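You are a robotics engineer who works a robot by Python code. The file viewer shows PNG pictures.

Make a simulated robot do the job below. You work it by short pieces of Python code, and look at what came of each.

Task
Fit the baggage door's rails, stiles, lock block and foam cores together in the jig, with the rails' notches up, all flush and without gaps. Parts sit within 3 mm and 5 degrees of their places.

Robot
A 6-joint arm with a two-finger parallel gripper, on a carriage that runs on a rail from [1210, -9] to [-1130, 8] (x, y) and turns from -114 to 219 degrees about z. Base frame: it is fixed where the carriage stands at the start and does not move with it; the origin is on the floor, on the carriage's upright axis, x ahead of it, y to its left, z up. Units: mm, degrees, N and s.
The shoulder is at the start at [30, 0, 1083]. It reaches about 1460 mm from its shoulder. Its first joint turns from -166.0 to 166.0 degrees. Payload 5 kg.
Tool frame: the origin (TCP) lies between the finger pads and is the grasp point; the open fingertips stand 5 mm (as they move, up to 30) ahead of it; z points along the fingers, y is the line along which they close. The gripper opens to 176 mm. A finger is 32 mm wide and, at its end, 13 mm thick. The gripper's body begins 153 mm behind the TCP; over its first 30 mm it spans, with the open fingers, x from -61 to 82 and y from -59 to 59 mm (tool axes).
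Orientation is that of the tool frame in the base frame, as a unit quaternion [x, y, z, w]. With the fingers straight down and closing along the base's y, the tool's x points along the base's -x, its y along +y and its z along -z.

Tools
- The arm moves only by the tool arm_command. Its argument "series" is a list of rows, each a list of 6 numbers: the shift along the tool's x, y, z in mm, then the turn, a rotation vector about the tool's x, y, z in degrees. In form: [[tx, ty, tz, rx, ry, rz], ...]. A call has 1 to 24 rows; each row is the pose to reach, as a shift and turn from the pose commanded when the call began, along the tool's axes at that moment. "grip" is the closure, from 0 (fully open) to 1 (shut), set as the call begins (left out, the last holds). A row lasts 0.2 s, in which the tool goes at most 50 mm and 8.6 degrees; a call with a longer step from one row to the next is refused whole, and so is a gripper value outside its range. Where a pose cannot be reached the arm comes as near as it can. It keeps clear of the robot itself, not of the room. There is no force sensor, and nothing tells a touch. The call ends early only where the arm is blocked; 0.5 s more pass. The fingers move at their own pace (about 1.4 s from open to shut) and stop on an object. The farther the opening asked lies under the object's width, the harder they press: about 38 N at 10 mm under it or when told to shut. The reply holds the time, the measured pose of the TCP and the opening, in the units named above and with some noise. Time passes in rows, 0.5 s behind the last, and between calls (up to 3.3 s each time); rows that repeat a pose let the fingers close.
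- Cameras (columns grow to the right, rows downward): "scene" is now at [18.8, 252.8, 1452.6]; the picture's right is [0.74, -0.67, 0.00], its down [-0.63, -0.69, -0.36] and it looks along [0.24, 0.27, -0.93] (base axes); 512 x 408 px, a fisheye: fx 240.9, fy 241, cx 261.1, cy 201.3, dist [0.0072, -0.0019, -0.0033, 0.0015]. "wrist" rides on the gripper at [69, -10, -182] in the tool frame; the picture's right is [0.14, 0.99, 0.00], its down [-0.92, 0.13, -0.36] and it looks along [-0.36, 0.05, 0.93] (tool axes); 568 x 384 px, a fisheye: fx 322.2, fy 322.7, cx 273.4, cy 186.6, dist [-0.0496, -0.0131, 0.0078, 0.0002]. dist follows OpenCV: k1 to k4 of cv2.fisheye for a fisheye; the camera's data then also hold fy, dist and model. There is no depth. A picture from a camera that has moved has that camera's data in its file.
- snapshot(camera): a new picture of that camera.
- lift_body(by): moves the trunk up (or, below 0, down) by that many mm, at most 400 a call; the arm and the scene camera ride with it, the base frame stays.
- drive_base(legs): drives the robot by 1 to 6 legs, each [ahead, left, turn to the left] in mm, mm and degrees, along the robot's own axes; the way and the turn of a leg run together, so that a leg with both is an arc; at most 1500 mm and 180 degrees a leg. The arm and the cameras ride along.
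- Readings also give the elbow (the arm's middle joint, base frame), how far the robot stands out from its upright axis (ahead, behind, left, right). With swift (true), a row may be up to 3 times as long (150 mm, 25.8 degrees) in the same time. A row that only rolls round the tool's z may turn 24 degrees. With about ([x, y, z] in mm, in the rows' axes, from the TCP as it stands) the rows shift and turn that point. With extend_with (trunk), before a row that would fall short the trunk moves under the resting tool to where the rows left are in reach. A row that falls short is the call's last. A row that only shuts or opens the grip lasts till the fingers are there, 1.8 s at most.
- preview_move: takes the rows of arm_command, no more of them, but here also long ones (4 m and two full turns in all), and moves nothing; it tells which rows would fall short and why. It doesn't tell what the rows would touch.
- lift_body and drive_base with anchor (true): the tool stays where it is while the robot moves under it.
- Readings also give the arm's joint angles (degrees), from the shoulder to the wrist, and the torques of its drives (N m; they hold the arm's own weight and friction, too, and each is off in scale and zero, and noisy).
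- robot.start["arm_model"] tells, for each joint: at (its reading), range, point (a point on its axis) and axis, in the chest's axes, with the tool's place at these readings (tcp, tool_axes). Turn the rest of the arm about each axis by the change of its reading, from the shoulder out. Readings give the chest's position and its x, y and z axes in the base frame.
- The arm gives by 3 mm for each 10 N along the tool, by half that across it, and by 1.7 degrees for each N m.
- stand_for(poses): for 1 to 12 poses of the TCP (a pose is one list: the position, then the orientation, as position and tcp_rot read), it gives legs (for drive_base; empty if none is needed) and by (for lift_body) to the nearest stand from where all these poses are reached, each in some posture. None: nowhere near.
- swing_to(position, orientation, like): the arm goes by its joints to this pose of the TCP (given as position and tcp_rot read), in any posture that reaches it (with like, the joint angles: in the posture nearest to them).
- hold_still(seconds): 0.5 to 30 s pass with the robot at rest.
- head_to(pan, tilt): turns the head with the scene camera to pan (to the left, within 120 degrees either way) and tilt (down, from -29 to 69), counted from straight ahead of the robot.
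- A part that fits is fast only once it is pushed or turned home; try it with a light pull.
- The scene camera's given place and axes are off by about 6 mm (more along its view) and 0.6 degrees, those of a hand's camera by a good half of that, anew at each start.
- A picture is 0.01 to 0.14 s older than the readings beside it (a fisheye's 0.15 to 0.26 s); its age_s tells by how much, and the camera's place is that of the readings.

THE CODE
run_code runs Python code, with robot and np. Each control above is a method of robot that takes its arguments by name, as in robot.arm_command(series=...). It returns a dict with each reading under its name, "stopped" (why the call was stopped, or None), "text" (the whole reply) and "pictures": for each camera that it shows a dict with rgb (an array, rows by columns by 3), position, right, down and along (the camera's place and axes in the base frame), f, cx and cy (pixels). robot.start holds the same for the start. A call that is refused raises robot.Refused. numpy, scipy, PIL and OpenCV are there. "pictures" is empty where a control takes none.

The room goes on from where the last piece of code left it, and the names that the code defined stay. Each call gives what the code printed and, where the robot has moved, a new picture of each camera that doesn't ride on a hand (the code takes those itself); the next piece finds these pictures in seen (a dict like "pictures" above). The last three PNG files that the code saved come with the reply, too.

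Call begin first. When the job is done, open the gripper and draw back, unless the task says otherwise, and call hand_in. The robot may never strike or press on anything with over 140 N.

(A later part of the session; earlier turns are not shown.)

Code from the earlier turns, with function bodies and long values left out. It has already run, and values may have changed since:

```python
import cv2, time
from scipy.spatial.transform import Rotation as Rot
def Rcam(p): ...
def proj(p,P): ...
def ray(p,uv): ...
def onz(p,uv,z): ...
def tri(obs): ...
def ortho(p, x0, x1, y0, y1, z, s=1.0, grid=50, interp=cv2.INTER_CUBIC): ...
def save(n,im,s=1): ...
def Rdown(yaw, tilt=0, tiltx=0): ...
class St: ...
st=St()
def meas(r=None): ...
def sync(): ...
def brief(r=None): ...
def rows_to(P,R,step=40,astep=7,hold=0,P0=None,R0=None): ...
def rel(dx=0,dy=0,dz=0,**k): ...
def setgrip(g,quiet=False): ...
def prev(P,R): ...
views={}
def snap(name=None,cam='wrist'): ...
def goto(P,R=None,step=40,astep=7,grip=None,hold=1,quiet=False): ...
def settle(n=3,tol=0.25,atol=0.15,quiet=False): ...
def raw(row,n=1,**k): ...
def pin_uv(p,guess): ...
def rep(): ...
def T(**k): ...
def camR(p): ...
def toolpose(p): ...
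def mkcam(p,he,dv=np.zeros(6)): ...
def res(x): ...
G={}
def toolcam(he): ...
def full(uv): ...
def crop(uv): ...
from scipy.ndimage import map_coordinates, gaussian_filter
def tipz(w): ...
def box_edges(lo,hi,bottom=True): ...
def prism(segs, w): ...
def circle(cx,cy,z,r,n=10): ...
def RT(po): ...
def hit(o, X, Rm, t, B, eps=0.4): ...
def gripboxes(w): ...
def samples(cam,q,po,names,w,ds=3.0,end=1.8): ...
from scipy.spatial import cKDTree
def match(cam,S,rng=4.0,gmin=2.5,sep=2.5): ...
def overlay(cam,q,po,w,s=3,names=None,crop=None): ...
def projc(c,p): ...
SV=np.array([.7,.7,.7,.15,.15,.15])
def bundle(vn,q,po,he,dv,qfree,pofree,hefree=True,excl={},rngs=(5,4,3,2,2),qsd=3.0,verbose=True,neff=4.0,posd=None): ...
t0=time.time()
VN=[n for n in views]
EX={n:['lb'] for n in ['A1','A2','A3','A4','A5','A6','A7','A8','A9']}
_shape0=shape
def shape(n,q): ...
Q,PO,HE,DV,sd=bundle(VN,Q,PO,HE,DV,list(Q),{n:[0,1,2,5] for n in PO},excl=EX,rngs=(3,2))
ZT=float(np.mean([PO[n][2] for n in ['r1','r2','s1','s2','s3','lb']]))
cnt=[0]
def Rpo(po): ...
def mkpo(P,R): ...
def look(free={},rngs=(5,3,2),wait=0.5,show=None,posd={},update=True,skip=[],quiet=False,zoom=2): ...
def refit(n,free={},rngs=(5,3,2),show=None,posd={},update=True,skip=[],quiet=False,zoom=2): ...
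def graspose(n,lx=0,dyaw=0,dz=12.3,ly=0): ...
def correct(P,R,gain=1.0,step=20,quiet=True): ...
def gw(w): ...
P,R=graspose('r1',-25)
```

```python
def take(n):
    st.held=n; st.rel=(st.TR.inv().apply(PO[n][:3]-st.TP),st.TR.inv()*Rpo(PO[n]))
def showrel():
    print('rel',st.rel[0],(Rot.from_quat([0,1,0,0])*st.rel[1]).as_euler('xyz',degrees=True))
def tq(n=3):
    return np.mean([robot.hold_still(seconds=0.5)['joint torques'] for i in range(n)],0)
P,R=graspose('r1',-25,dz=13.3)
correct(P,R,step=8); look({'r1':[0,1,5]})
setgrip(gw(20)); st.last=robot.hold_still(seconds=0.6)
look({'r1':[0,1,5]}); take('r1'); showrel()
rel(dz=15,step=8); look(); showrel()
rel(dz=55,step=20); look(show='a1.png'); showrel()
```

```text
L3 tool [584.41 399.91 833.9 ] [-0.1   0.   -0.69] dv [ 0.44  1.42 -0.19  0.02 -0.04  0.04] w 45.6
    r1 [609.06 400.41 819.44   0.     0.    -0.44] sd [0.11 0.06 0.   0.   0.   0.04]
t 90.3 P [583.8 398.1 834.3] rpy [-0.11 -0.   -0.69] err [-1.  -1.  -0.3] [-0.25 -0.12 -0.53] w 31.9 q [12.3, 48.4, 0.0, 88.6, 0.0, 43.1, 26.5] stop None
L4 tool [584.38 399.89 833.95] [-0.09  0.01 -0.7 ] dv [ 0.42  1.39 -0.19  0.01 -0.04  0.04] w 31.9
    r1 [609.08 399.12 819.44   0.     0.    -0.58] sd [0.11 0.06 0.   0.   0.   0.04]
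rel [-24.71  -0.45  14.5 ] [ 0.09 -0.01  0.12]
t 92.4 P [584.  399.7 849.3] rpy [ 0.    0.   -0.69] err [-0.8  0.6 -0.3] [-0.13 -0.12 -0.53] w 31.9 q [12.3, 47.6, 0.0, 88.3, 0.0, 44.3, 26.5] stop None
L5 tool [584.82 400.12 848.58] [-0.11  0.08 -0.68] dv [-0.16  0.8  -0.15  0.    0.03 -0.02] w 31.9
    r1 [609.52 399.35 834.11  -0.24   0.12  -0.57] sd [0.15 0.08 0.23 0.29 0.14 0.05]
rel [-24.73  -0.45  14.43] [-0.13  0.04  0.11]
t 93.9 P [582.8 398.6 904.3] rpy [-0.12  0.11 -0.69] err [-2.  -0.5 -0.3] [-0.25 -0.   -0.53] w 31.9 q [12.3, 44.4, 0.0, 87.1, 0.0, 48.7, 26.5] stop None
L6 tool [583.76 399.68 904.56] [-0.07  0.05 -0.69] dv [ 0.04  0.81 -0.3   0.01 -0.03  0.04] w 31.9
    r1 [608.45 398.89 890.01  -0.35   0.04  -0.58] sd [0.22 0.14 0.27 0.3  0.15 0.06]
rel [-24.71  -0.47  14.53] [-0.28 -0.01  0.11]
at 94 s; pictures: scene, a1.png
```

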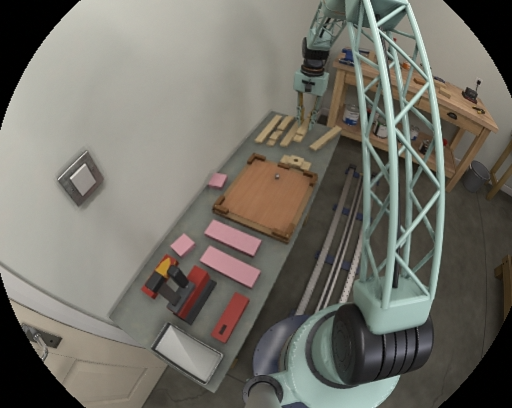

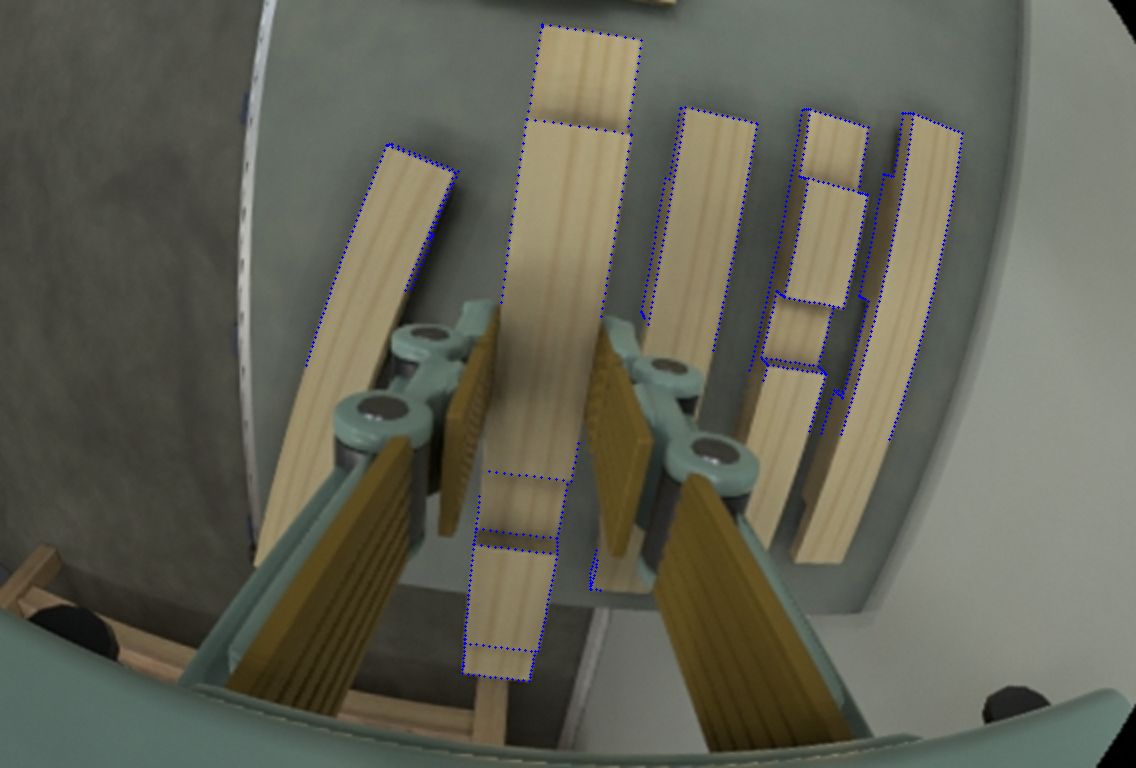

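```python
def jigpose(x,y,yaw=0,dz=0):
    j=PO['jig']; P=j[:3]+Rot.from_euler('z',j[5],degrees=True).apply([x,y,Q['T']-Q['jF']+dz])
    return np.r_[P,0,0,j[5]+yaw]
def injig(po):
    j=PO['jig']; Rj=Rot.from_euler('z',j[5],degrees=True)
    return np.r_[Rj.inv().apply(po[:3]-j[:3])-[0,0,Q['T']-Q['jF']],(Rj.inv()*Rpo(po)).as_euler('xyz',degrees=True)]
def toolfor(tp):
    R=Rpo(tp)*st.rel[1].inv(); return tp[:3]-R.apply(st.rel[0]),R
def perr(tp):
    po=PO[st.held]; Rj=Rot.from_euler('z',PO['jig'][5],degrees=True)
    return Rj.inv().apply(po[:3]-tp[:3]),Rj.inv().apply((Rpo(po)*Rpo(tp).inv()).as_rotvec(degrees=True))
def nudge(dp,dr=(0,0,0),step=5):
    # shift/turn the held part about its own centre, along jig axes
    Rj=Rot.from_euler('z',PO['jig'][5],degrees=True); dR=Rot.from_rotvec(Rj.apply(np.array(dr,float)),degrees=True)
    lever=st.R.apply(st.rel[0]) if st.held else np.zeros(3)
    goto(st.P+lever+Rj.apply(np.array(dp,float))-dR.apply(lever),dR*st.R,step=step,quiet=True)
def servo(tp,n=8,tol=(.3,.3,.8),atol=(.4,.4,.15),gain=0.8,fresh=True,**k):
    for i in range(n+1):
        if fresh or i: look(quiet=True,rngs=(4,2),**k)
        e,a=perr(tp); print('  err',e,a,'dv',DV[st.vn])
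        if (np.abs(e)<tol).all() and (np.abs(a)<atol).all(): return True
        if i==n: return False
        g=1.0 if np.abs(e).max()>2 else gain
        nudge(-g*e*(np.abs(e)>0.5*np.array(tol)),-g*a*(np.abs(a)>0.5*np.array(atol)),step=10)
P,R=toolfor(jigpose(0,-105,0,45)); goto(P,R,step=30)
look(show='a1.png'); print(injig(PO['r1']))
servo(jigpose(0,-105.3,0,19),fresh=False); save('a2.png',overlay(st.cam,Q,st.po,31.9,2)); showrel()
```

```text
t 97.9 P [188.  307.7 900.4] rpy [ 0.34  0.35 -0.69] err [-0.8  3.9  0.6] [ 0.07  0.34 -0.19] w 31.9 q [1.9, 22.5, 0.0, 139.2, 1.4, 18.3, 35.6] stop None
L7 tool [189.03 306.91 899.83] [ 0.39  0.05 -0.72] dv [ 0.24 -0.31 -0.25  0.04  0.04 -0.06] w 31.9
    r1 [213.78 306.23 885.35   0.03   0.11  -0.62] sd [0.18 0.17 0.25 0.31 0.14 0.05]
[   0.25 -101.92   45.12    0.03    0.11   -0.23]
  err [ 0.25  3.38 26.12] [ 0.03  0.11 -0.23] dv [ 0.24 -0.31 -0.25  0.04  0.04 -0.06]
  err [-0.46 -0.7  -0.71] [ 0.1   0.04 -0.24] dv [ 0.32  0.21 -0.32  0.08 -0.08 -0.03]
  err [ 0.36 -0.26 -0.06] [ 0.12  0.04 -0.24] dv [ 0.94 -0.46  0.53  0.06 -0.06  0.02]
  err [-0.41 -0.42 -0.24] [0.1  0.11 0.27] dv [-0.14  0.23 -0.06  0.04 -0.04  0.02]
  err [-0.14  0.25 -0.17] [0.14 0.1  0.28] dv [ 1.14  0.68 -0.06  0.06 -0.13  0.04]
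  err [-0.17  0.08  0.62] [ 0.11  0.14 -0.24] dv [ 0.64 -0.18 -0.16  0.07 -0.09  0.08]
  err [ 0.27 -0.91  0.34] [ 0.13  0.07 -0.25] dv [ 0.37  0.48 -0.06  0.03 -0.11  0.04]
  err [-0.05  0.32  0.15] [0.08 0.21 0.28] dv [ 0.77  0.27 -0.37  0.02 -0.05 -0.01]
  err [-0.1   0.34  0.87] [0.07 0.17 0.29] dv [ 0.58  0.38 -0.25 -0.   -0.04 -0.  ]
rel [-24.78  -0.4   14.35] [-0.29  0.1   0.11]
at 107 s; pictures: scene, a1.png, a2.png
```

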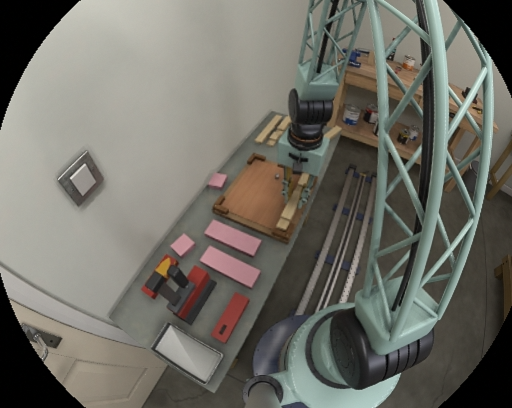

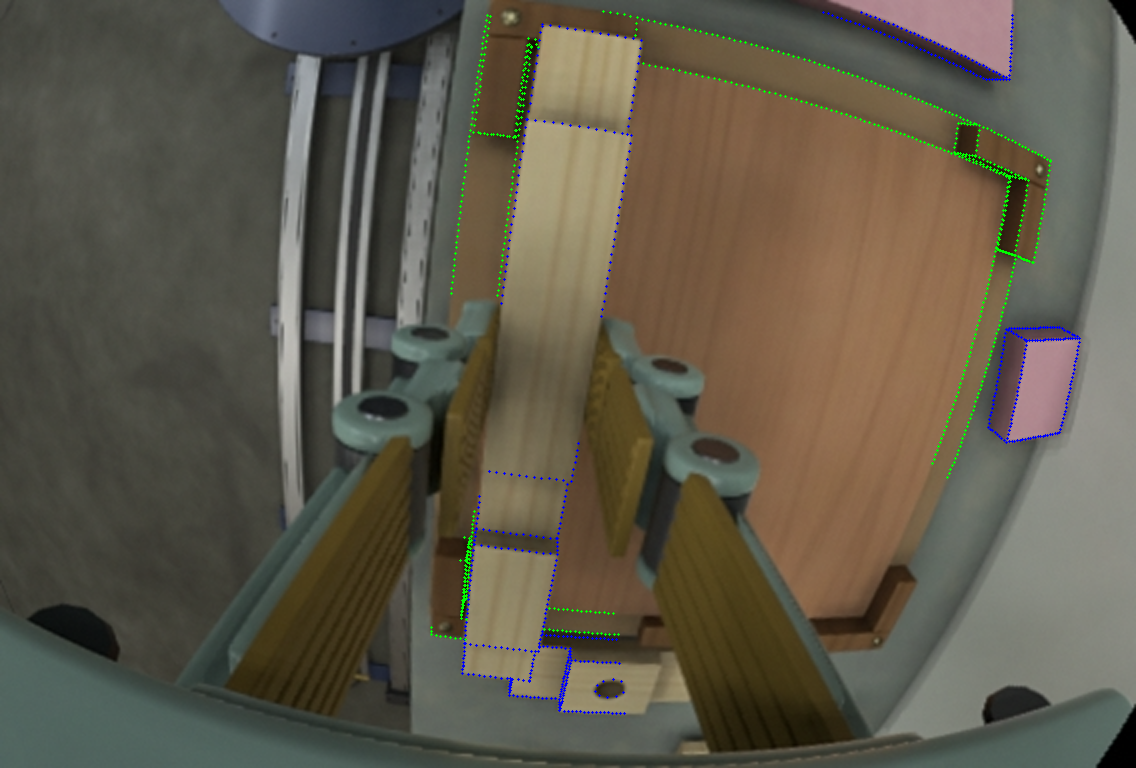

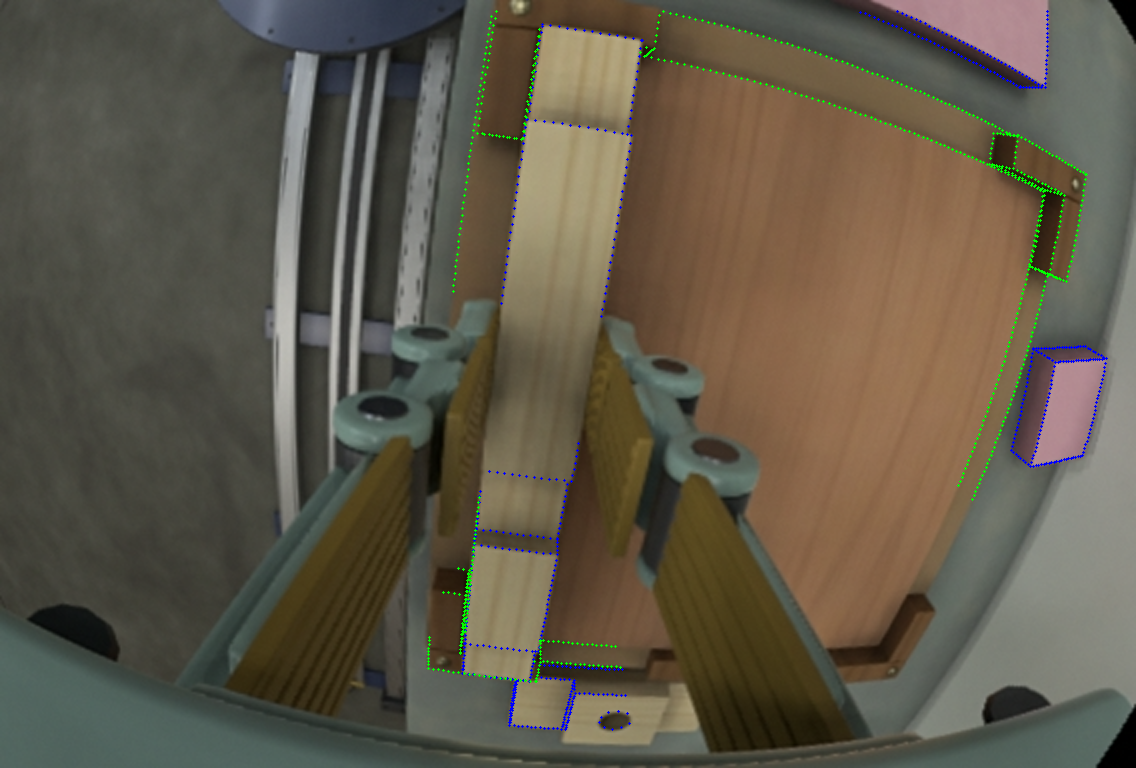

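```python
def status(**k):
    look(quiet=True,rngs=(4,2),**k); print('jig',injig(PO[st.held]),'rel',st.rel[0],(Rot.from_quat([0,1,0,0])*st.rel[1]).as_euler('xyz',degrees=True),'cmd-true',st.P-st.TP,'tq',np.array(st.last['joint torques'])[[0,1,3,4,5,6]])
status()
for dz in [-4,-3,-3]:
    nudge([0,0,dz],step=2); status()
```

```text
jig [  -0.12 -104.94   19.85    0.05    0.16    0.28] rel [-24.78  -0.4   14.35] [-0.3   0.1   0.11] cmd-true [ 0.2  -2.01 -0.83] tq [  0.44 -42.12  -7.65  -0.16   0.14  -0.02]
jig [   0.12 -104.92   15.67    0.08    0.25    0.29] rel [-24.8   -0.4   14.36] [-0.28  0.14  0.12] cmd-true [-0.04 -2.03 -0.67] tq [ -0.04 -41.64  -7.99  -0.06   0.11   0.  ]
jig [  -0.34 -104.03   12.9     0.07    0.18    0.28] rel [-24.79  -0.4   14.36] [-0.3   0.11  0.1 ] cmd-true [ 0.43 -2.92 -0.89] tq [  0.1  -42.21  -6.97  -0.11   0.43  -0.01]
jig [  -0.3  -104.11    9.55    0.08    0.17    0.28] rel [-24.83  -0.39  14.43] [-0.3   0.11  0.1 ] cmd-true [ 0.43 -2.83 -0.6 ] tq [  0.42 -42.85  -7.83  -0.09   0.06   0.03]
at 112 s; pictures: scene
```

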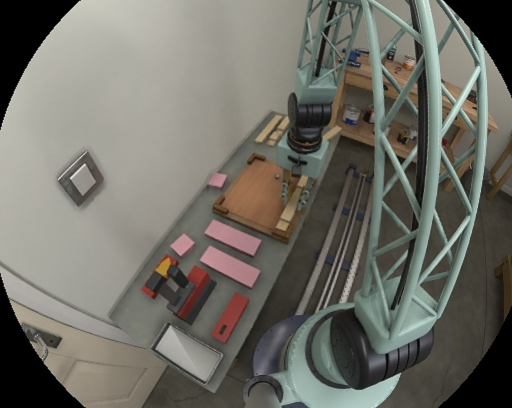

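```python
nudge([0.3,-1,-7],step=2); status()
e=injig(PO['r1']); nudge([-e[0],-106.8-e[1],0],[0,0,-0.2],step=1); status()
e=injig(PO['r1']); nudge([-e[0]*.7,(-106.6-e[1])*.7,-e[2]-0.5],step=1); status()
```

```text
jig [   0.26 -104.9     2.16    0.09    0.21    0.29] rel [-24.81  -0.39  14.33] [-0.3   0.14  0.12] cmd-true [ 0.14 -3.03 -0.11] tq [  0.41 -43.82  -6.18   0.     0.11  -0.01]
jig [  -0.17 -106.28    1.98    0.08    0.25   -0.14] rel [-24.78  -0.41  14.26] [-0.31  0.14  0.1 ] cmd-true [ 0.26 -3.67  0.11] tq [  0.25 -43.89  -6.65  -0.11   0.19   0.12]
jig [  -0.32 -106.72    0.59    0.26    0.14    0.07] rel [-24.75  -0.41  14.26] [-0.28  0.07  0.12] cmd-true [ 0.51 -3.33 -0.96] tq [ -0.17 -42.42  -5.99  -1.23   0.77   0.64]
at 116 s; pictures: scene
```

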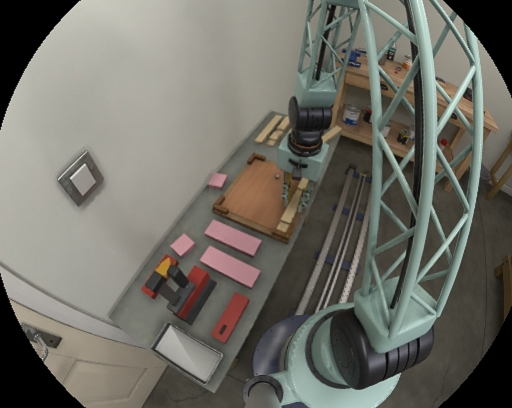

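```python
def release(w=46,up=60):
    n=st.held; setgrip(gw(w),True); st.last=robot.hold_still(seconds=0.5); st.held=None
    PO[n][3:5]=0
    rel(dz=up,step=12,quiet=True); look({n:[0,1,2,5]},show='a1.png'); print('in jig',n,injig(PO[n]))
release()
# wall: back edge of table and foot of wall
for n in ['L2','L6']:
    c=mkcam(views[n],HE,DV[n]); save('a2.png' if n=='L2' else 'a3.png',ortho(c,450,800,520,720,798.7,3,grid=10))
```

```text
L23 tool [187.77 300.29 913.05] [ 0.07 -0.21 -0.56] dv [ 0.9  -0.06 -0.18  0.02  0.01  0.02] w 46.0
    r1 [212.67 301.72 841.07   0.     0.    -0.43] sd [0.36 0.13 0.54 0.   0.   0.05]
in jig r1 [  -0.83 -106.44    0.85    0.      0.     -0.05]
at 119 s; pictures: scene, a1.png, a2.png, a3.png
```

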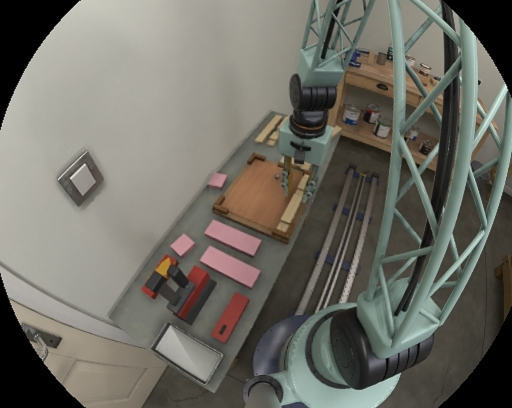

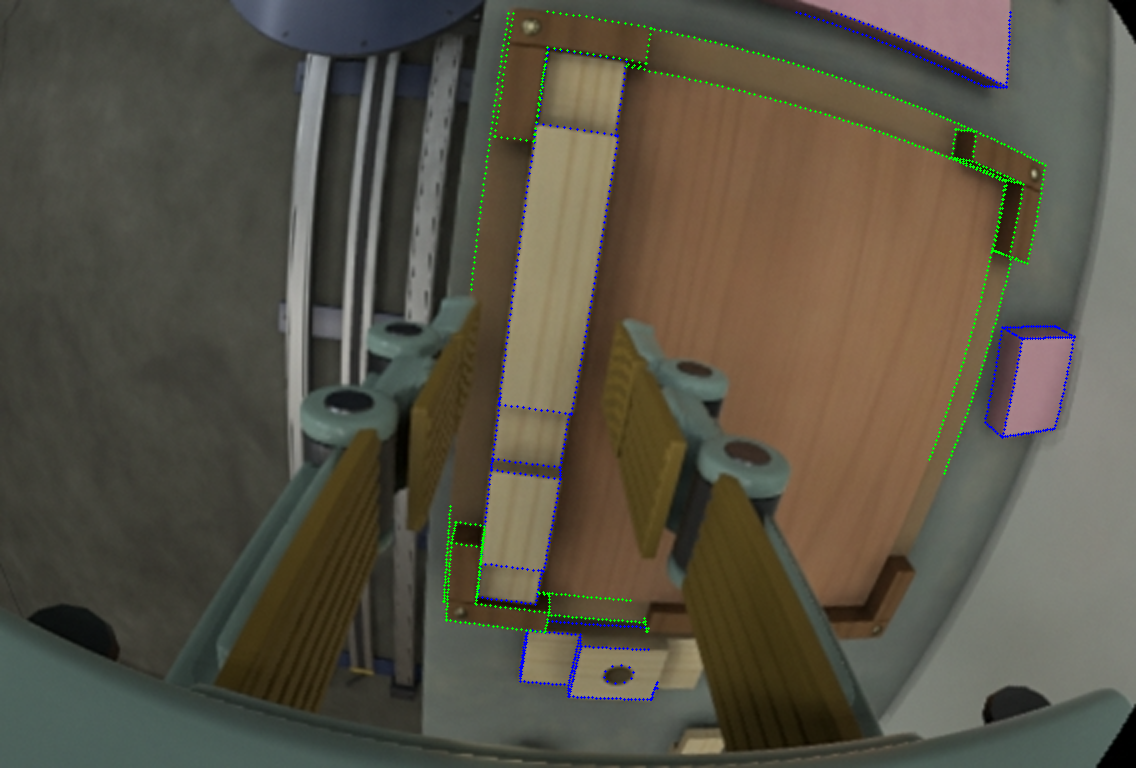

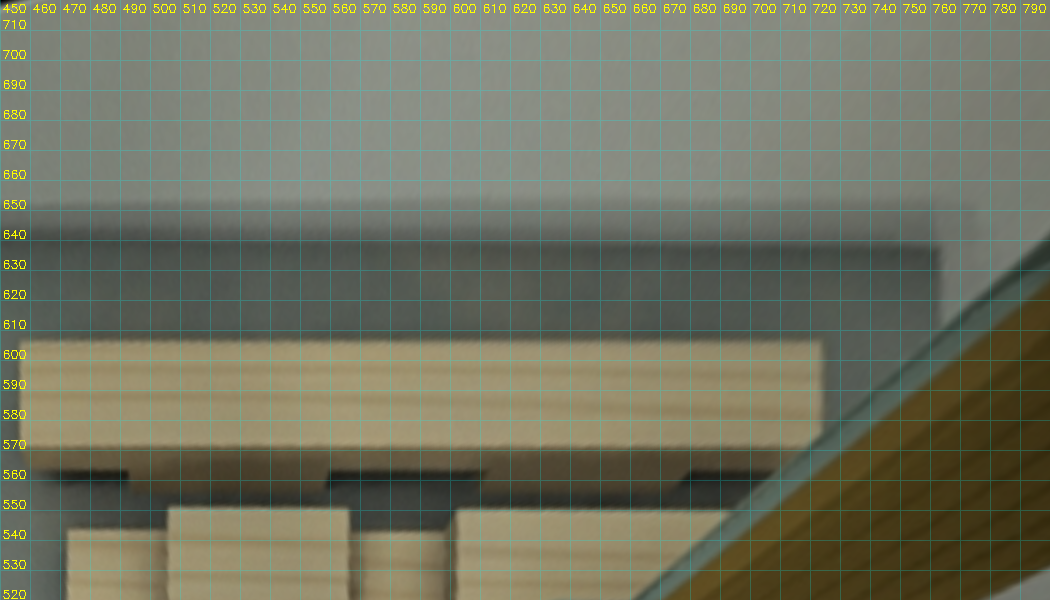

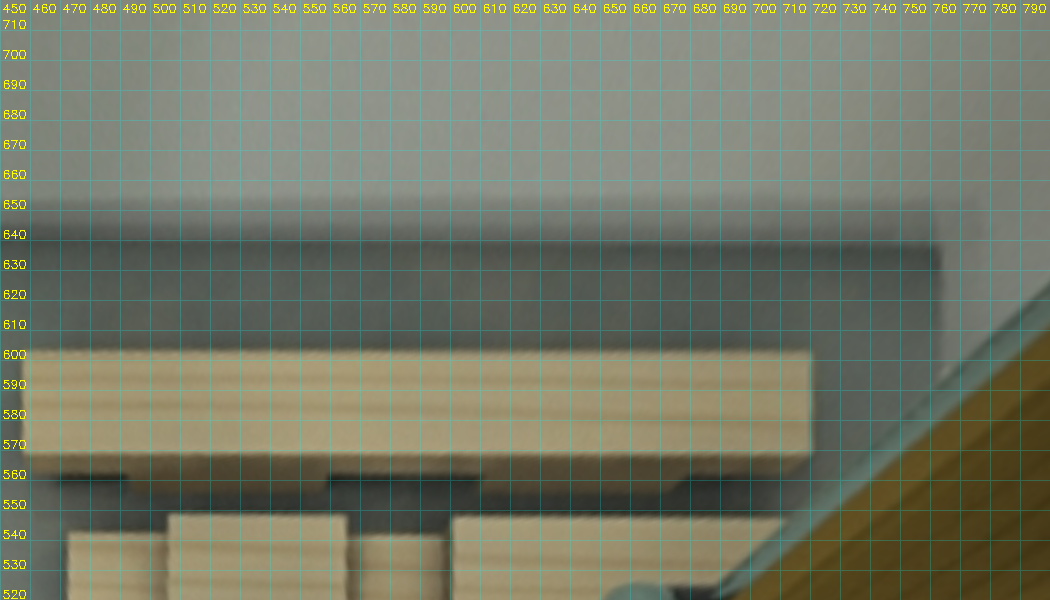

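```python
PO['r1'][2]=jigpose(0,0,0,0.3)[2]; refit(st.vn,{'r1':[0,1,5]}); print(injig(PO['r1']))
goto([420,400,920],Rdown(60),quiet=True)
goto([600,450,920],Rdown(150),quiet=True)
P,R=graspose('r2',-25)
goto(P+[0,0,70],R,grip=gw(39))
look({'r2':[0,1,5]})
P,R=graspose('r2',-25)
correct(P+[0,0,24],R)
look({'r2':[0,1,5]},show='a1.png'); print(P)
```

```text
L23 tool [187.79 300.28 913.02] [ 0.08 -0.21 -0.56] dv [ 0.91 -0.07 -0.21  0.01  0.01  0.02] w 46.0
    r1 [213.   301.74 840.53   0.     0.    -0.43] sd [0.16 0.12 0.   0.   0.   0.05]
[  -0.5  -106.41    0.3     0.      0.     -0.05]
t 126.7 P [635.4 520.7 901.4] rpy [ -0.11  -0.12 179.2 ] err [ 0.6  0.2 -0.2] [ 0.11  0.11 -0.45] w 39.3 q [7.2, 53.0, 0.0, 68.0, 0.1, 59.1, -148.4] stop None
L24 tool [635.83 520.6  900.63] [ -0.19  -0.24 179.31] dv [ 0.52 -0.51 -0.31  0.03 -0.04 -0.12] w 39.3
    r2 [609.71 520.37 819.29   0.     0.   179.61] sd [0.18 0.09 0.   0.   0.   0.06]
L25 tool [634.24 519.25 856.74] [  0.11   0.25 179.82] dv [-0.28 -0.56  0.17 -0.01 -0.04 -0.04] w 39.3
    r2 [609.7  520.38 819.29   0.     0.   179.64] sd [0.15 0.07 0.   0.   0.   0.04]
[634.71 520.2  831.59]
at 129 s; pictures: scene, a1.png
```

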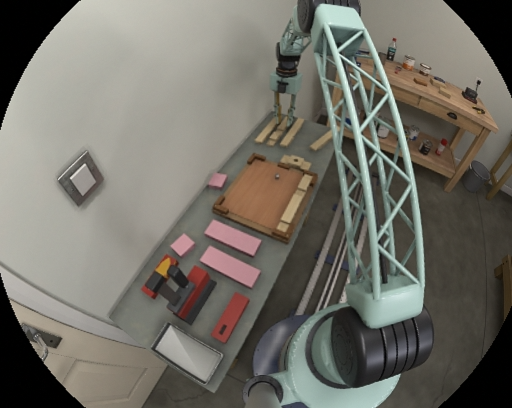

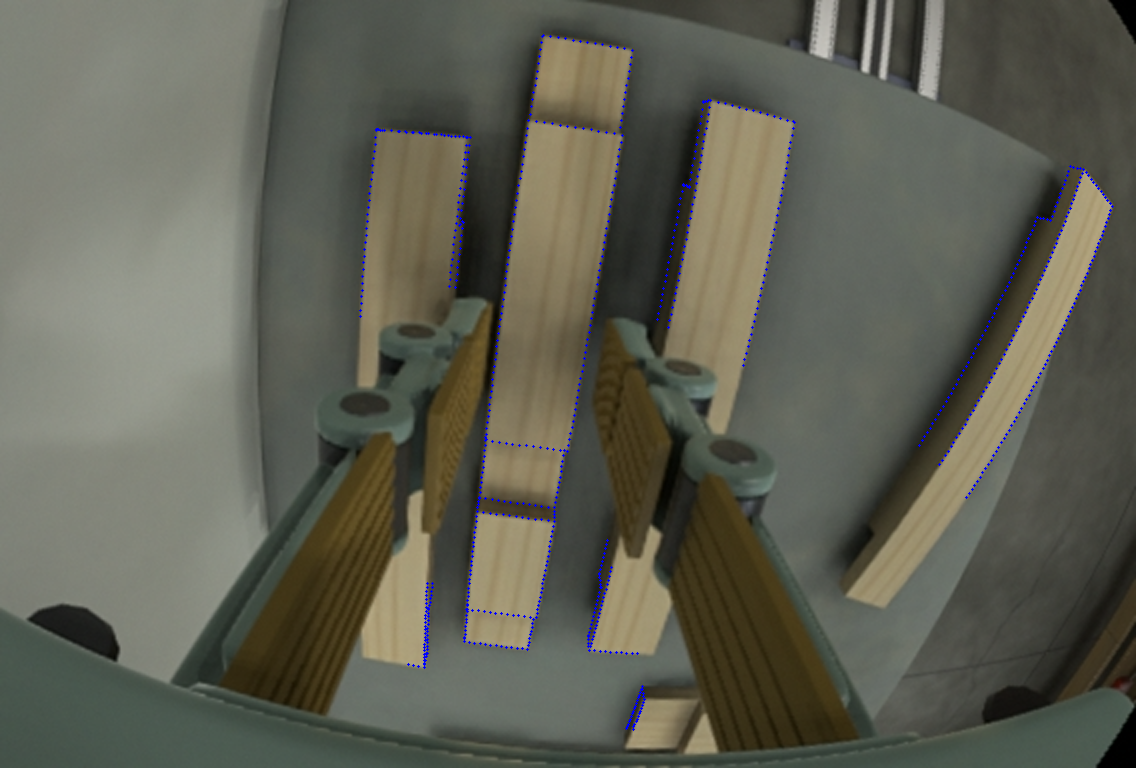

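```python
P,R=graspose('r2',-25,dz=14,ly=0.7)
correct(P+[0,0,12],R,step=6); look({'r2':[0,1,5],'s2':[0,1,5]}); print(st.last['joint torques'])
assert abs(st.TP[1]-P[1])<2 and abs(st.TP[2]-P[2]-12)<2
correct(P,R,step=6); look({'r2':[0,1,5],'s2':[0,1,5]}); print(st.last['joint torques'])
setgrip(gw(20),True); st.last=robot.hold_still(seconds=0.6)
look({'r2':[0,1,5]}); take('r2'); showrel()
rel(dz=25,step=8); look(); showrel()
rel(dz=50,step=20); look(show='a1.png'); showrel()
```

```text
L26 tool [635.3  519.69 844.69] [  0.34  -0.21 179.3 ] dv [ 1.13 -0.45 -0.01 -0.02 -0.06  0.03] w 39.3
    r2 [609.69 520.36 819.29   0.     0.   179.62] sd [0.15 0.08 0.   0.   0.   0.05]
    s2 [582.66 571.31 819.75   0.     0.    -0.05] sd [0.55 0.17 0.   0.   0.   0.1 ]
[0.19, -81.86, -0.25, -18.28, -0.22, 0.11, -0.02]
L27 tool [635.55 519.22 837.4 ] [ -0.83   0.19 179.62] dv [ 0.7   0.02  0.02  0.01 -0.11  0.05] w 38.9
    r2 [609.77 520.39 819.29   0.     0.   179.59] sd [0.15 0.08 0.   0.   0.   0.05]
    s2 [583.02 571.39 819.75   0.     0.    -0.15] sd [0.62 0.15 0.   0.   0.   0.09]
[-1.54, -73.79, -0.7, -14.67, 0.2, 0.55, -0.04]
L28 tool [634.78 519.97 835.64] [ -0.37   0.04 179.54] dv [ 0.02 -0.66  0.8  -0.09 -0.13  0.07] w 31.9
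    r2 [609.72 520.66 819.29   0.     0.   179.59] sd [0.15 0.07 0.   0.   0.   0.05]
rel [-25.08  -0.38  16.34] [ 0.37 -0.04  0.05]
t 134.7 P [634.3 521.7 858.8] rpy [ -0.23   0.11 179.54] err [0.8 1.5 0.1] [-0.03  0.09 -0.58] w 31.9 q [7.2, 54.8, 0.0, 69.7, 0.1, 55.4, -148.7] stop None
L29 tool [635.01 519.93 858.01] [ -0.18   0.01 179.62] dv [ 0.37 -1.03 -0.56 -0.05 -0.05 -0.05] w 31.9
    r2 [609.84 520.52 841.75   0.1    0.1  179.67] sd [0.19 0.09 0.25 0.29 0.14 0.06]
rel [-25.17  -0.37  16.26] [0.28 0.09 0.05]
t 136.4 P [632.4 519.1 909.1] rpy [ -0.12   0.11 179.54] err [-1.1 -1.1  0.4] [-0.15  0.09 -0.58] w 31.9 q [7.2, 52.4, 0.0, 68.4, 0.1, 59.1, -148.8] stop None
L30 tool [634.09 518.8  908.48] [ -0.2    0.02 179.62] dv [ 0.57 -0.08 -0.53 -0.05 -0.13 -0.02] w 31.9
    r2 [608.95 519.27 891.95   0.02  -0.04 179.66] sd [0.22 0.12 0.27 0.3  0.13 0.05]
rel [-25.16  -0.24  16.53] [ 0.22 -0.07  0.04]
at 137 s; pictures: scene, a1.png
```

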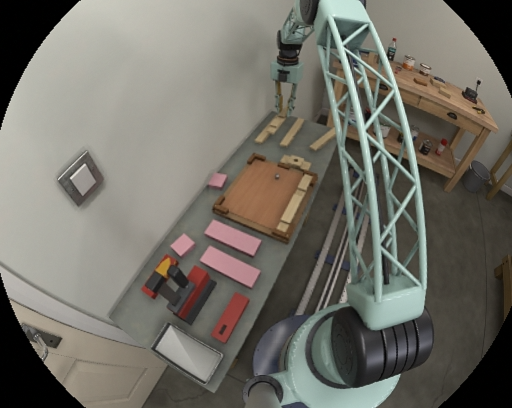

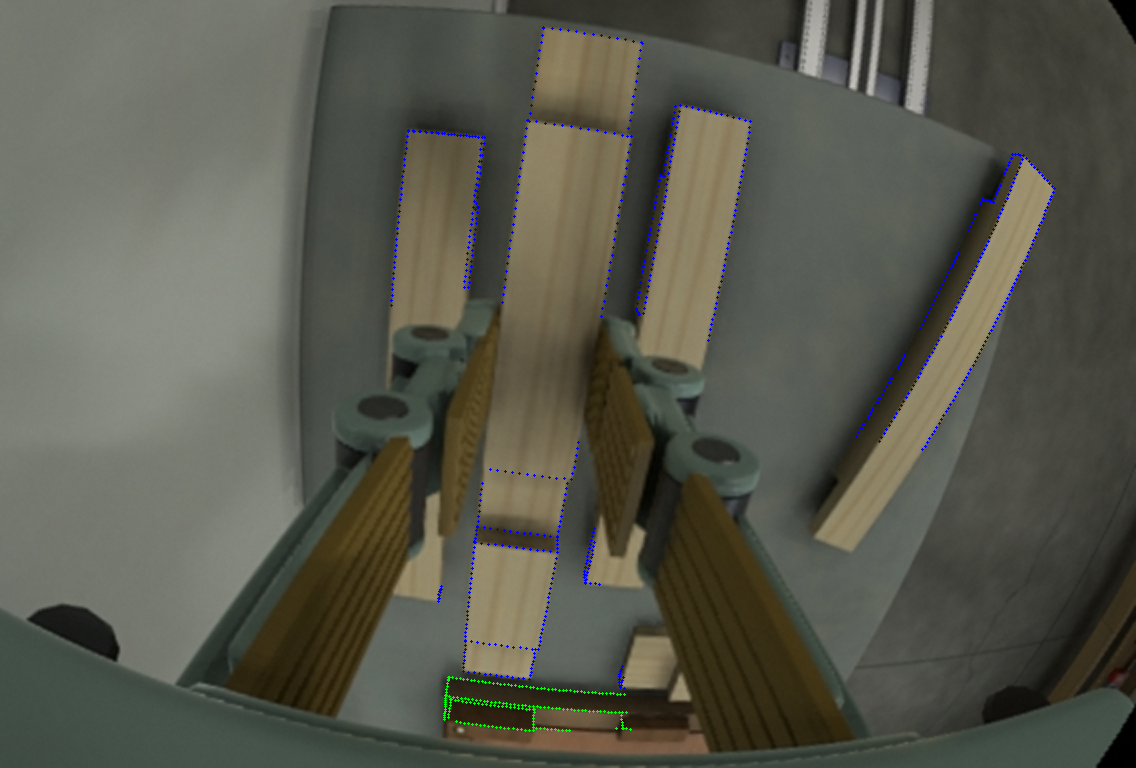

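```python
goto([480,400,920],quiet=True,step=30)
goto([400,400,920],Rdown(90),quiet=True,astep=6)
goto([300,420,920],Rdown(0),quiet=True,astep=6)
P,R=toolfor(jigpose(0,104,0,45)); goto(P,R,step=30)
look(); print(injig(PO['r2'])); showrel()
servo(jigpose(-0.2,104.8,0,19),fresh=False,tol=(.35,.6,1),atol=(.4,.4,.3)); save('a2.png',overlay(st.cam,Q,st.po,31.9,2)); showrel()
```

```text
t 147.5 P [187.9 514.6 903.8] rpy [-0.23  0.46 -0.92] err [-1.9  2.   2. ] [-0.01  0.39 -0.49] w 31.9 q [-13.8, 29.6, 0.0, 121.2, 0.3, 29.6, 52.5] stop None
L31 tool [189.52 514.37 903.15] [-0.3   0.4  -0.89] dv [ 0.52  0.43  0.25 -0.04 -0.05  0.07] w 31.9
    r2 [214.45 513.36 886.61  -0.17   0.46  -0.87] sd [0.14 0.16 0.24 0.3  0.13 0.04]
[ -0.47 105.21  46.38  -0.17   0.46  -0.48]
rel [-25.06  -0.54  16.37] [0.13 0.06 0.03]
  err [-0.27  0.41 27.38] [-0.16  0.46 -0.48] dv [ 0.52  0.43  0.25 -0.04 -0.05  0.07]
  err [ 0.92  1.13 -0.42] [ 0.12 -0.01  0.04] dv [ 0.17 -0.86 -0.27  0.03  0.04  0.1 ]
  err [ 0.48 -0.21 -0.56] [0.18 0.03 0.03] dv [ 0.52 -0.65 -0.44  0.02  0.03  0.04]
  err [-0.63 -0.02 -0.01] [ 0.32 -0.    0.06] dv [ 0.52  0.45 -0.84  0.03  0.03  0.06]
  err [-0.59  0.07 -0.3 ] [-0.27 -0.21  0.05] dv [ 0.74  0.14 -0.85 -0.09  0.03  0.01]
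  err [0.76 0.16 0.08] [-0.27 -0.12  0.05] dv [ 0.75  0.44 -0.23 -0.07  0.01  0.01]
  err [ 0.21  0.09 -0.67] [0.14 0.06 0.03] dv [-0.66  0.98 -0.17 -0.09  0.14  0.1 ]
rel [-25.02  -0.52  16.24] [0.18 0.01 0.03]
at 155 s; pictures: scene, a2.png
```

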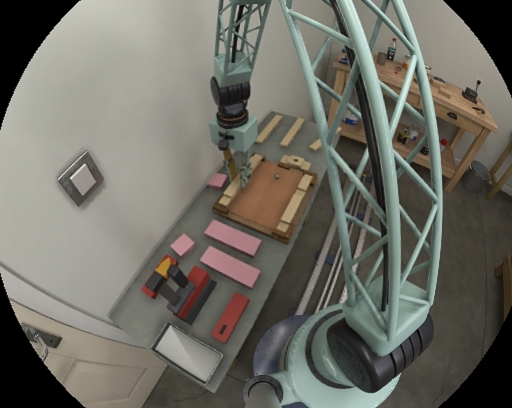

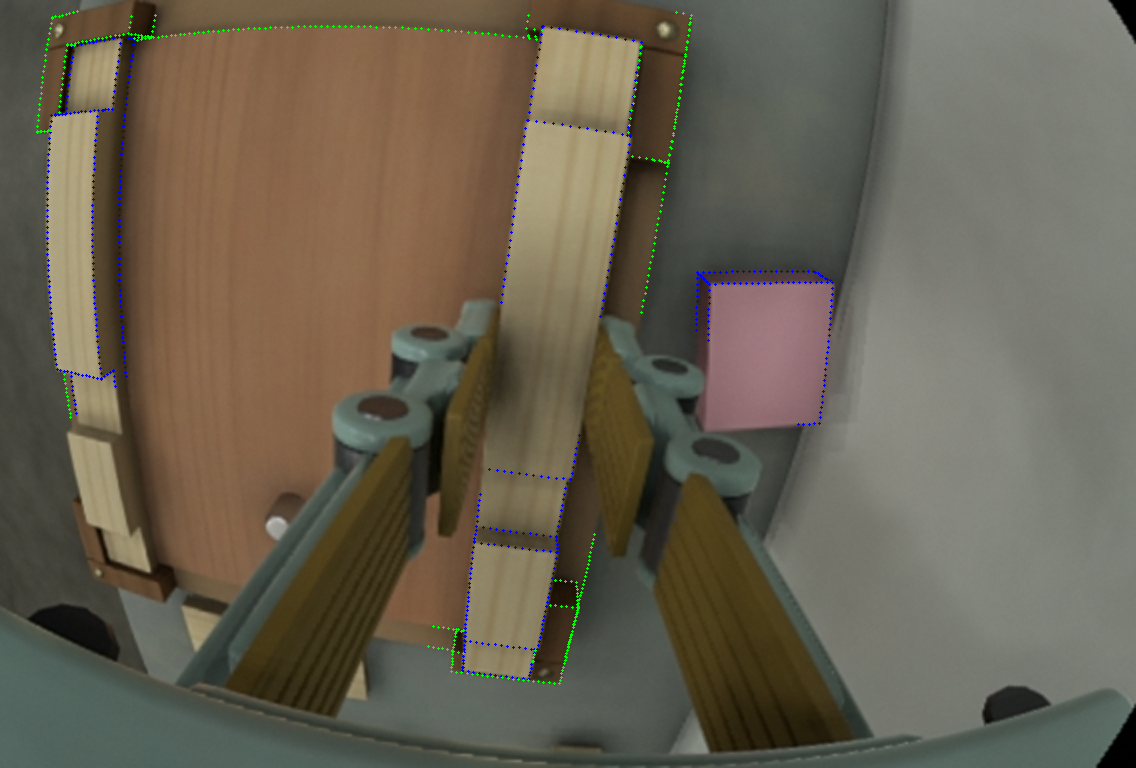

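```python
for dz in [-2.5,-3,-3]:
    nudge([0,0,dz],step=2); status()
```

```text
jig [  0.01 104.96  16.64   0.1    0.05   0.04] rel [-25.02  -0.52  16.22] [0.13 0.01 0.03] cmd-true [-0.74 -2.73 -0.89] tq [  0.95 -53.7  -11.27  -0.22   0.23  -0.02]
jig [  0.02 104.9   13.86   0.1    0.08   0.04] rel [-25.05  -0.52  16.26] [0.12 0.07 0.03] cmd-true [-0.7  -2.67 -1.14] tq [  0.26 -53.79 -11.35  -0.11   0.13  -0.05]
jig [ -0.01 104.81  10.49   0.11   0.04   0.03] rel [-25.06  -0.52  16.33] [0.1  0.04 0.02] cmd-true [-0.65 -2.57 -0.82] tq [ -0.05 -54.3  -11.65   0.03   0.13  -0.09]
at 159 s; pictures: scene
```

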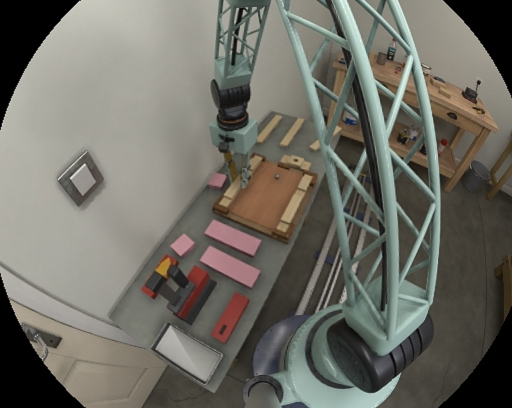

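```python
nudge([-0.3,1,-8],step=2); status()
e=injig(PO['r2']); nudge([(-0.3-e[0])*.7,(106.6-e[1])*.8,0],step=1); status()
e=injig(PO['r2']); nudge([(-0.3-e[0])*.5,(106.6-e[1])*.5,-e[2]-0.3],step=1); status()
```

```text
jig [  0.59 105.14   1.82   0.12   0.11   0.03] rel [-25.08  -0.52  16.34] [0.11 0.05 0.02] cmd-true [-1.56 -1.88 -0.2 ] tq [  1.05 -54.36 -10.83  -0.26   0.24   0.05]
jig [ -0.07 106.5    1.69   0.08   0.12  -0.05] rel [-25.03  -0.52  16.23] [0.12 0.05 0.03] cmd-true [-1.57 -2.13  0.05] tq [  0.93 -54.5  -11.48  -0.09   0.13  -0.13]
jig [ -0.4  106.12   0.59  -0.01   0.21  -0.07] rel [-25.06  -0.52  16.26] [0.05 0.11 0.01] cmd-true [-1.33 -1.7  -0.89] tq [  0.08 -51.71 -10.19   0.57   0.55  -0.35]
at 163 s; pictures: scene
```

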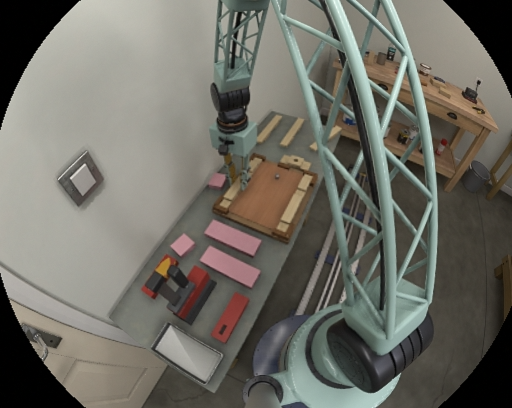

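```python
release()
ZJ=jigpose(0,0,0,0.55)[2]
for n in ['r1','r2']: PO[n][2]=ZJ
goto([260,410,900],Rdown(0),quiet=True); look({'r1':[0,1,5],'r2':[0,1,5],'lb':[0,1,5]},show='a2.png'); print(injig(PO['r1']),injig(PO['r2']))
P,R=graspose('lb')
goto(P+[0,0,70],R,grip=gw(64)); look({'lb':[0,1,5]},show='a3.png')
```

```text
L44 tool [189.8  516.35 916.49] [-0.16  0.06 -0.45] dv [-0.47 -0.19 -0.14 -0.05 -0.   -0.01] w 46.6
    r2 [214.46 514.41 840.33   0.     0.    -0.47] sd [0.17 0.11 0.31 0.   0.   0.05]
in jig r2 [ -0.46 106.26   0.1    0.     0.    -0.08]
L45 tool [260.2  413.85 900.72] [-0.09  0.07 -0.39] dv [ 0.36 -0.27 -0.08 -0.02 -0.01 -0.05] w 46.6
    r1 [213.21 301.57 840.78   0.     0.    -0.24] sd [0.18 0.12 0.   0.   0.   0.1 ]
    r2 [214.28 514.22 840.78   0.     0.    -0.48] sd [0.13 0.11 0.   0.   0.   0.07]
    lb [415.47 376.75 819.5    0.     0.    91.25] sd [0.2  0.2  0.   0.   0.   0.32]
[  -0.28 -106.59    0.55    0.      0.      0.15] [ -0.65 106.07   0.55   0.     0.    -0.09]
t 171.8 P [412.9 377.2 900.7] rpy [ 0.16 -0.   90.81] err [-2.6  0.5 -1.1] [-0.    0.16 -0.44] w 64.2 q [7.9, 34.3, 0.0, 110.9, 0.1, 34.9, -60.7] stop None
L46 tool [414.08 377.41 900.6 ] [ 0.07 -0.05 90.79] dv [ 0.36 -0.32  0.39  0.01 -0.03  0.02] w 64.2
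    lb [415.09 376.73 819.5    0.     0.    90.67] sd [0.08 0.11 0.   0.   0.   0.11]
at 172 s; pictures: scene, a1.png, a2.png, a3.png
```

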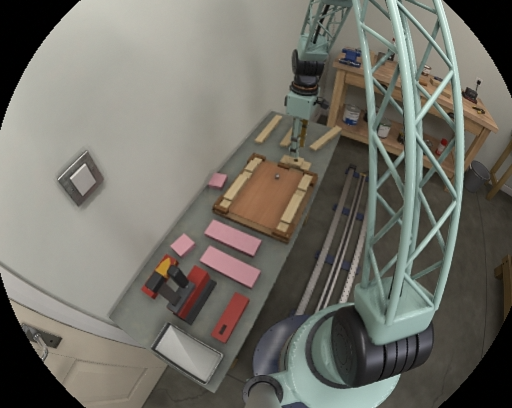

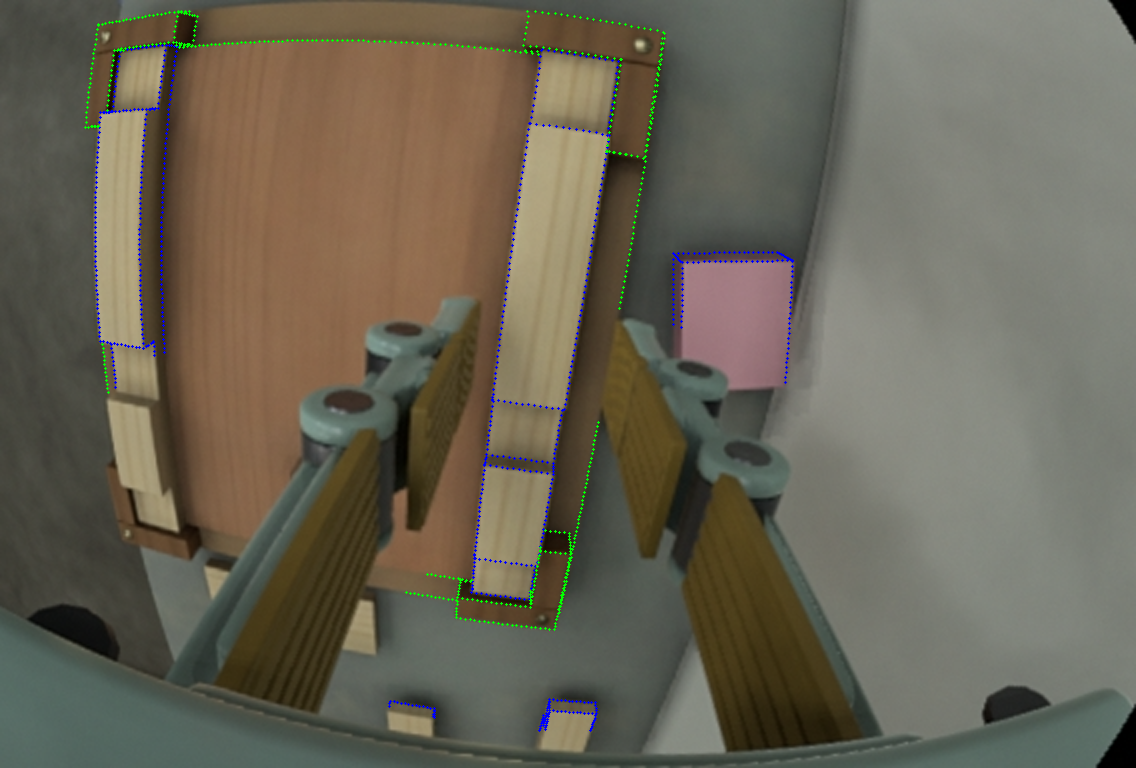

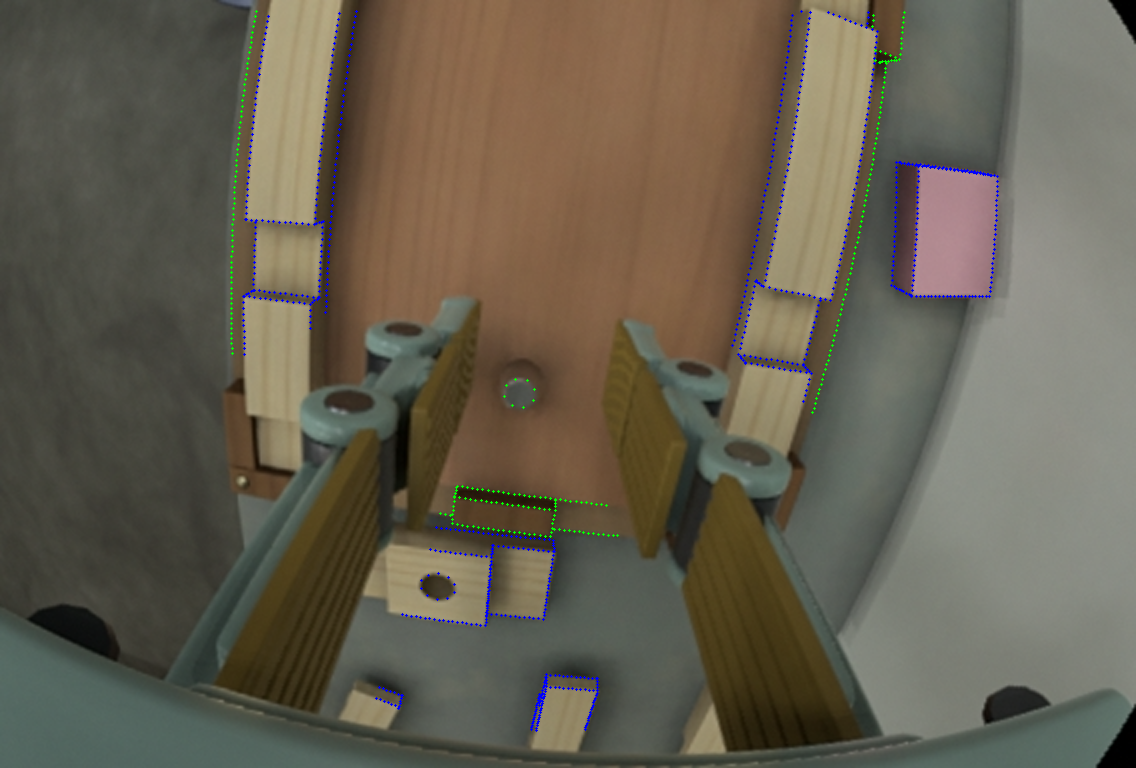

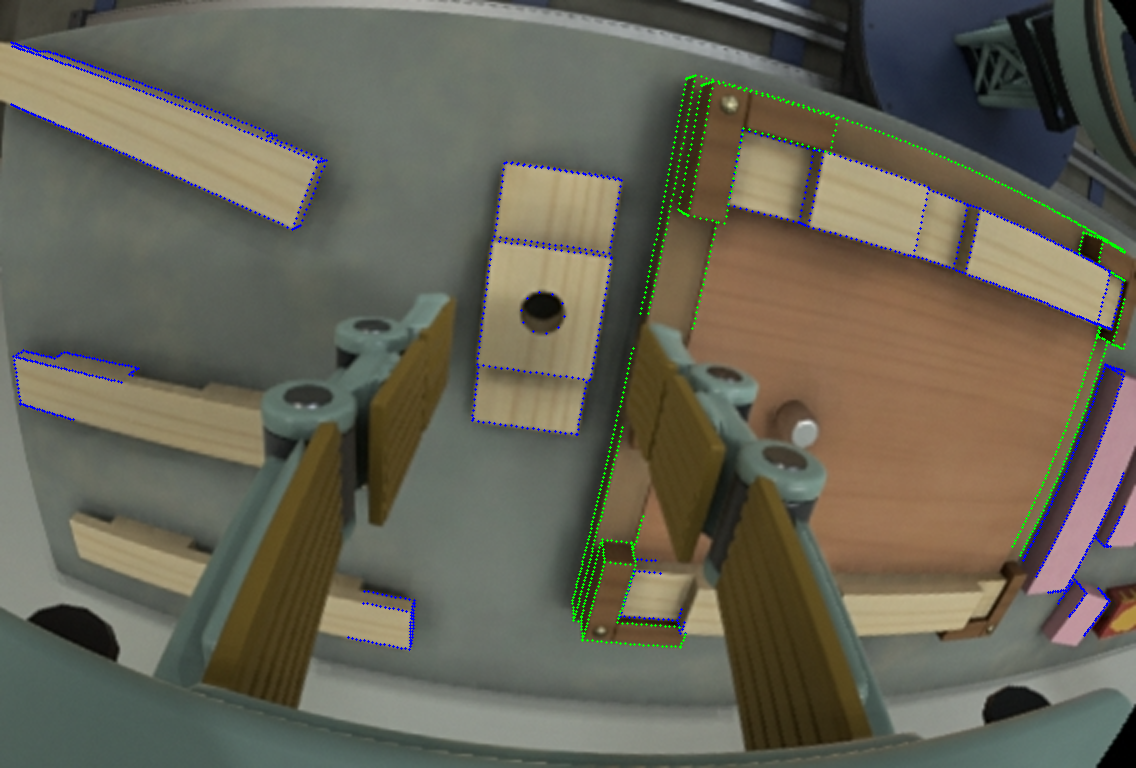

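```python
tc=toolcam(HE); tc['rgb']=views[st.vn]['rgb']
ys=np.arange(-90,90,1/6); zs=np.arange(-60,45,1/6); Y,Z=np.meshgrid(ys,zs)
uv=proj(tc,np.stack([np.full_like(Y,16.5),Y,Z],-1)).astype(np.float32)
im=cv2.remap(tc['rgb'],uv[...,0],uv[...,1],cv2.INTER_CUBIC)
for y in range(-80,90,10): cv2.line(im,((y+90)*6,0),((y+90)*6,im.shape[0]),(255,0,0),1); cv2.putText(im,str(y),((y+90)*6+2,12),0,.4,(255,255,0),1)
for z in range(-50,45,10): cv2.line(im,(0,(z+60)*6),(im.shape[1],(z+60)*6),(255,0,0),1); cv2.putText(im,str(z),(2,(z+60)*6-2),0,.4,(255,255,0),1)
save('a1.png',im)
```

```text
at 172 s; pictures: a1.png
```

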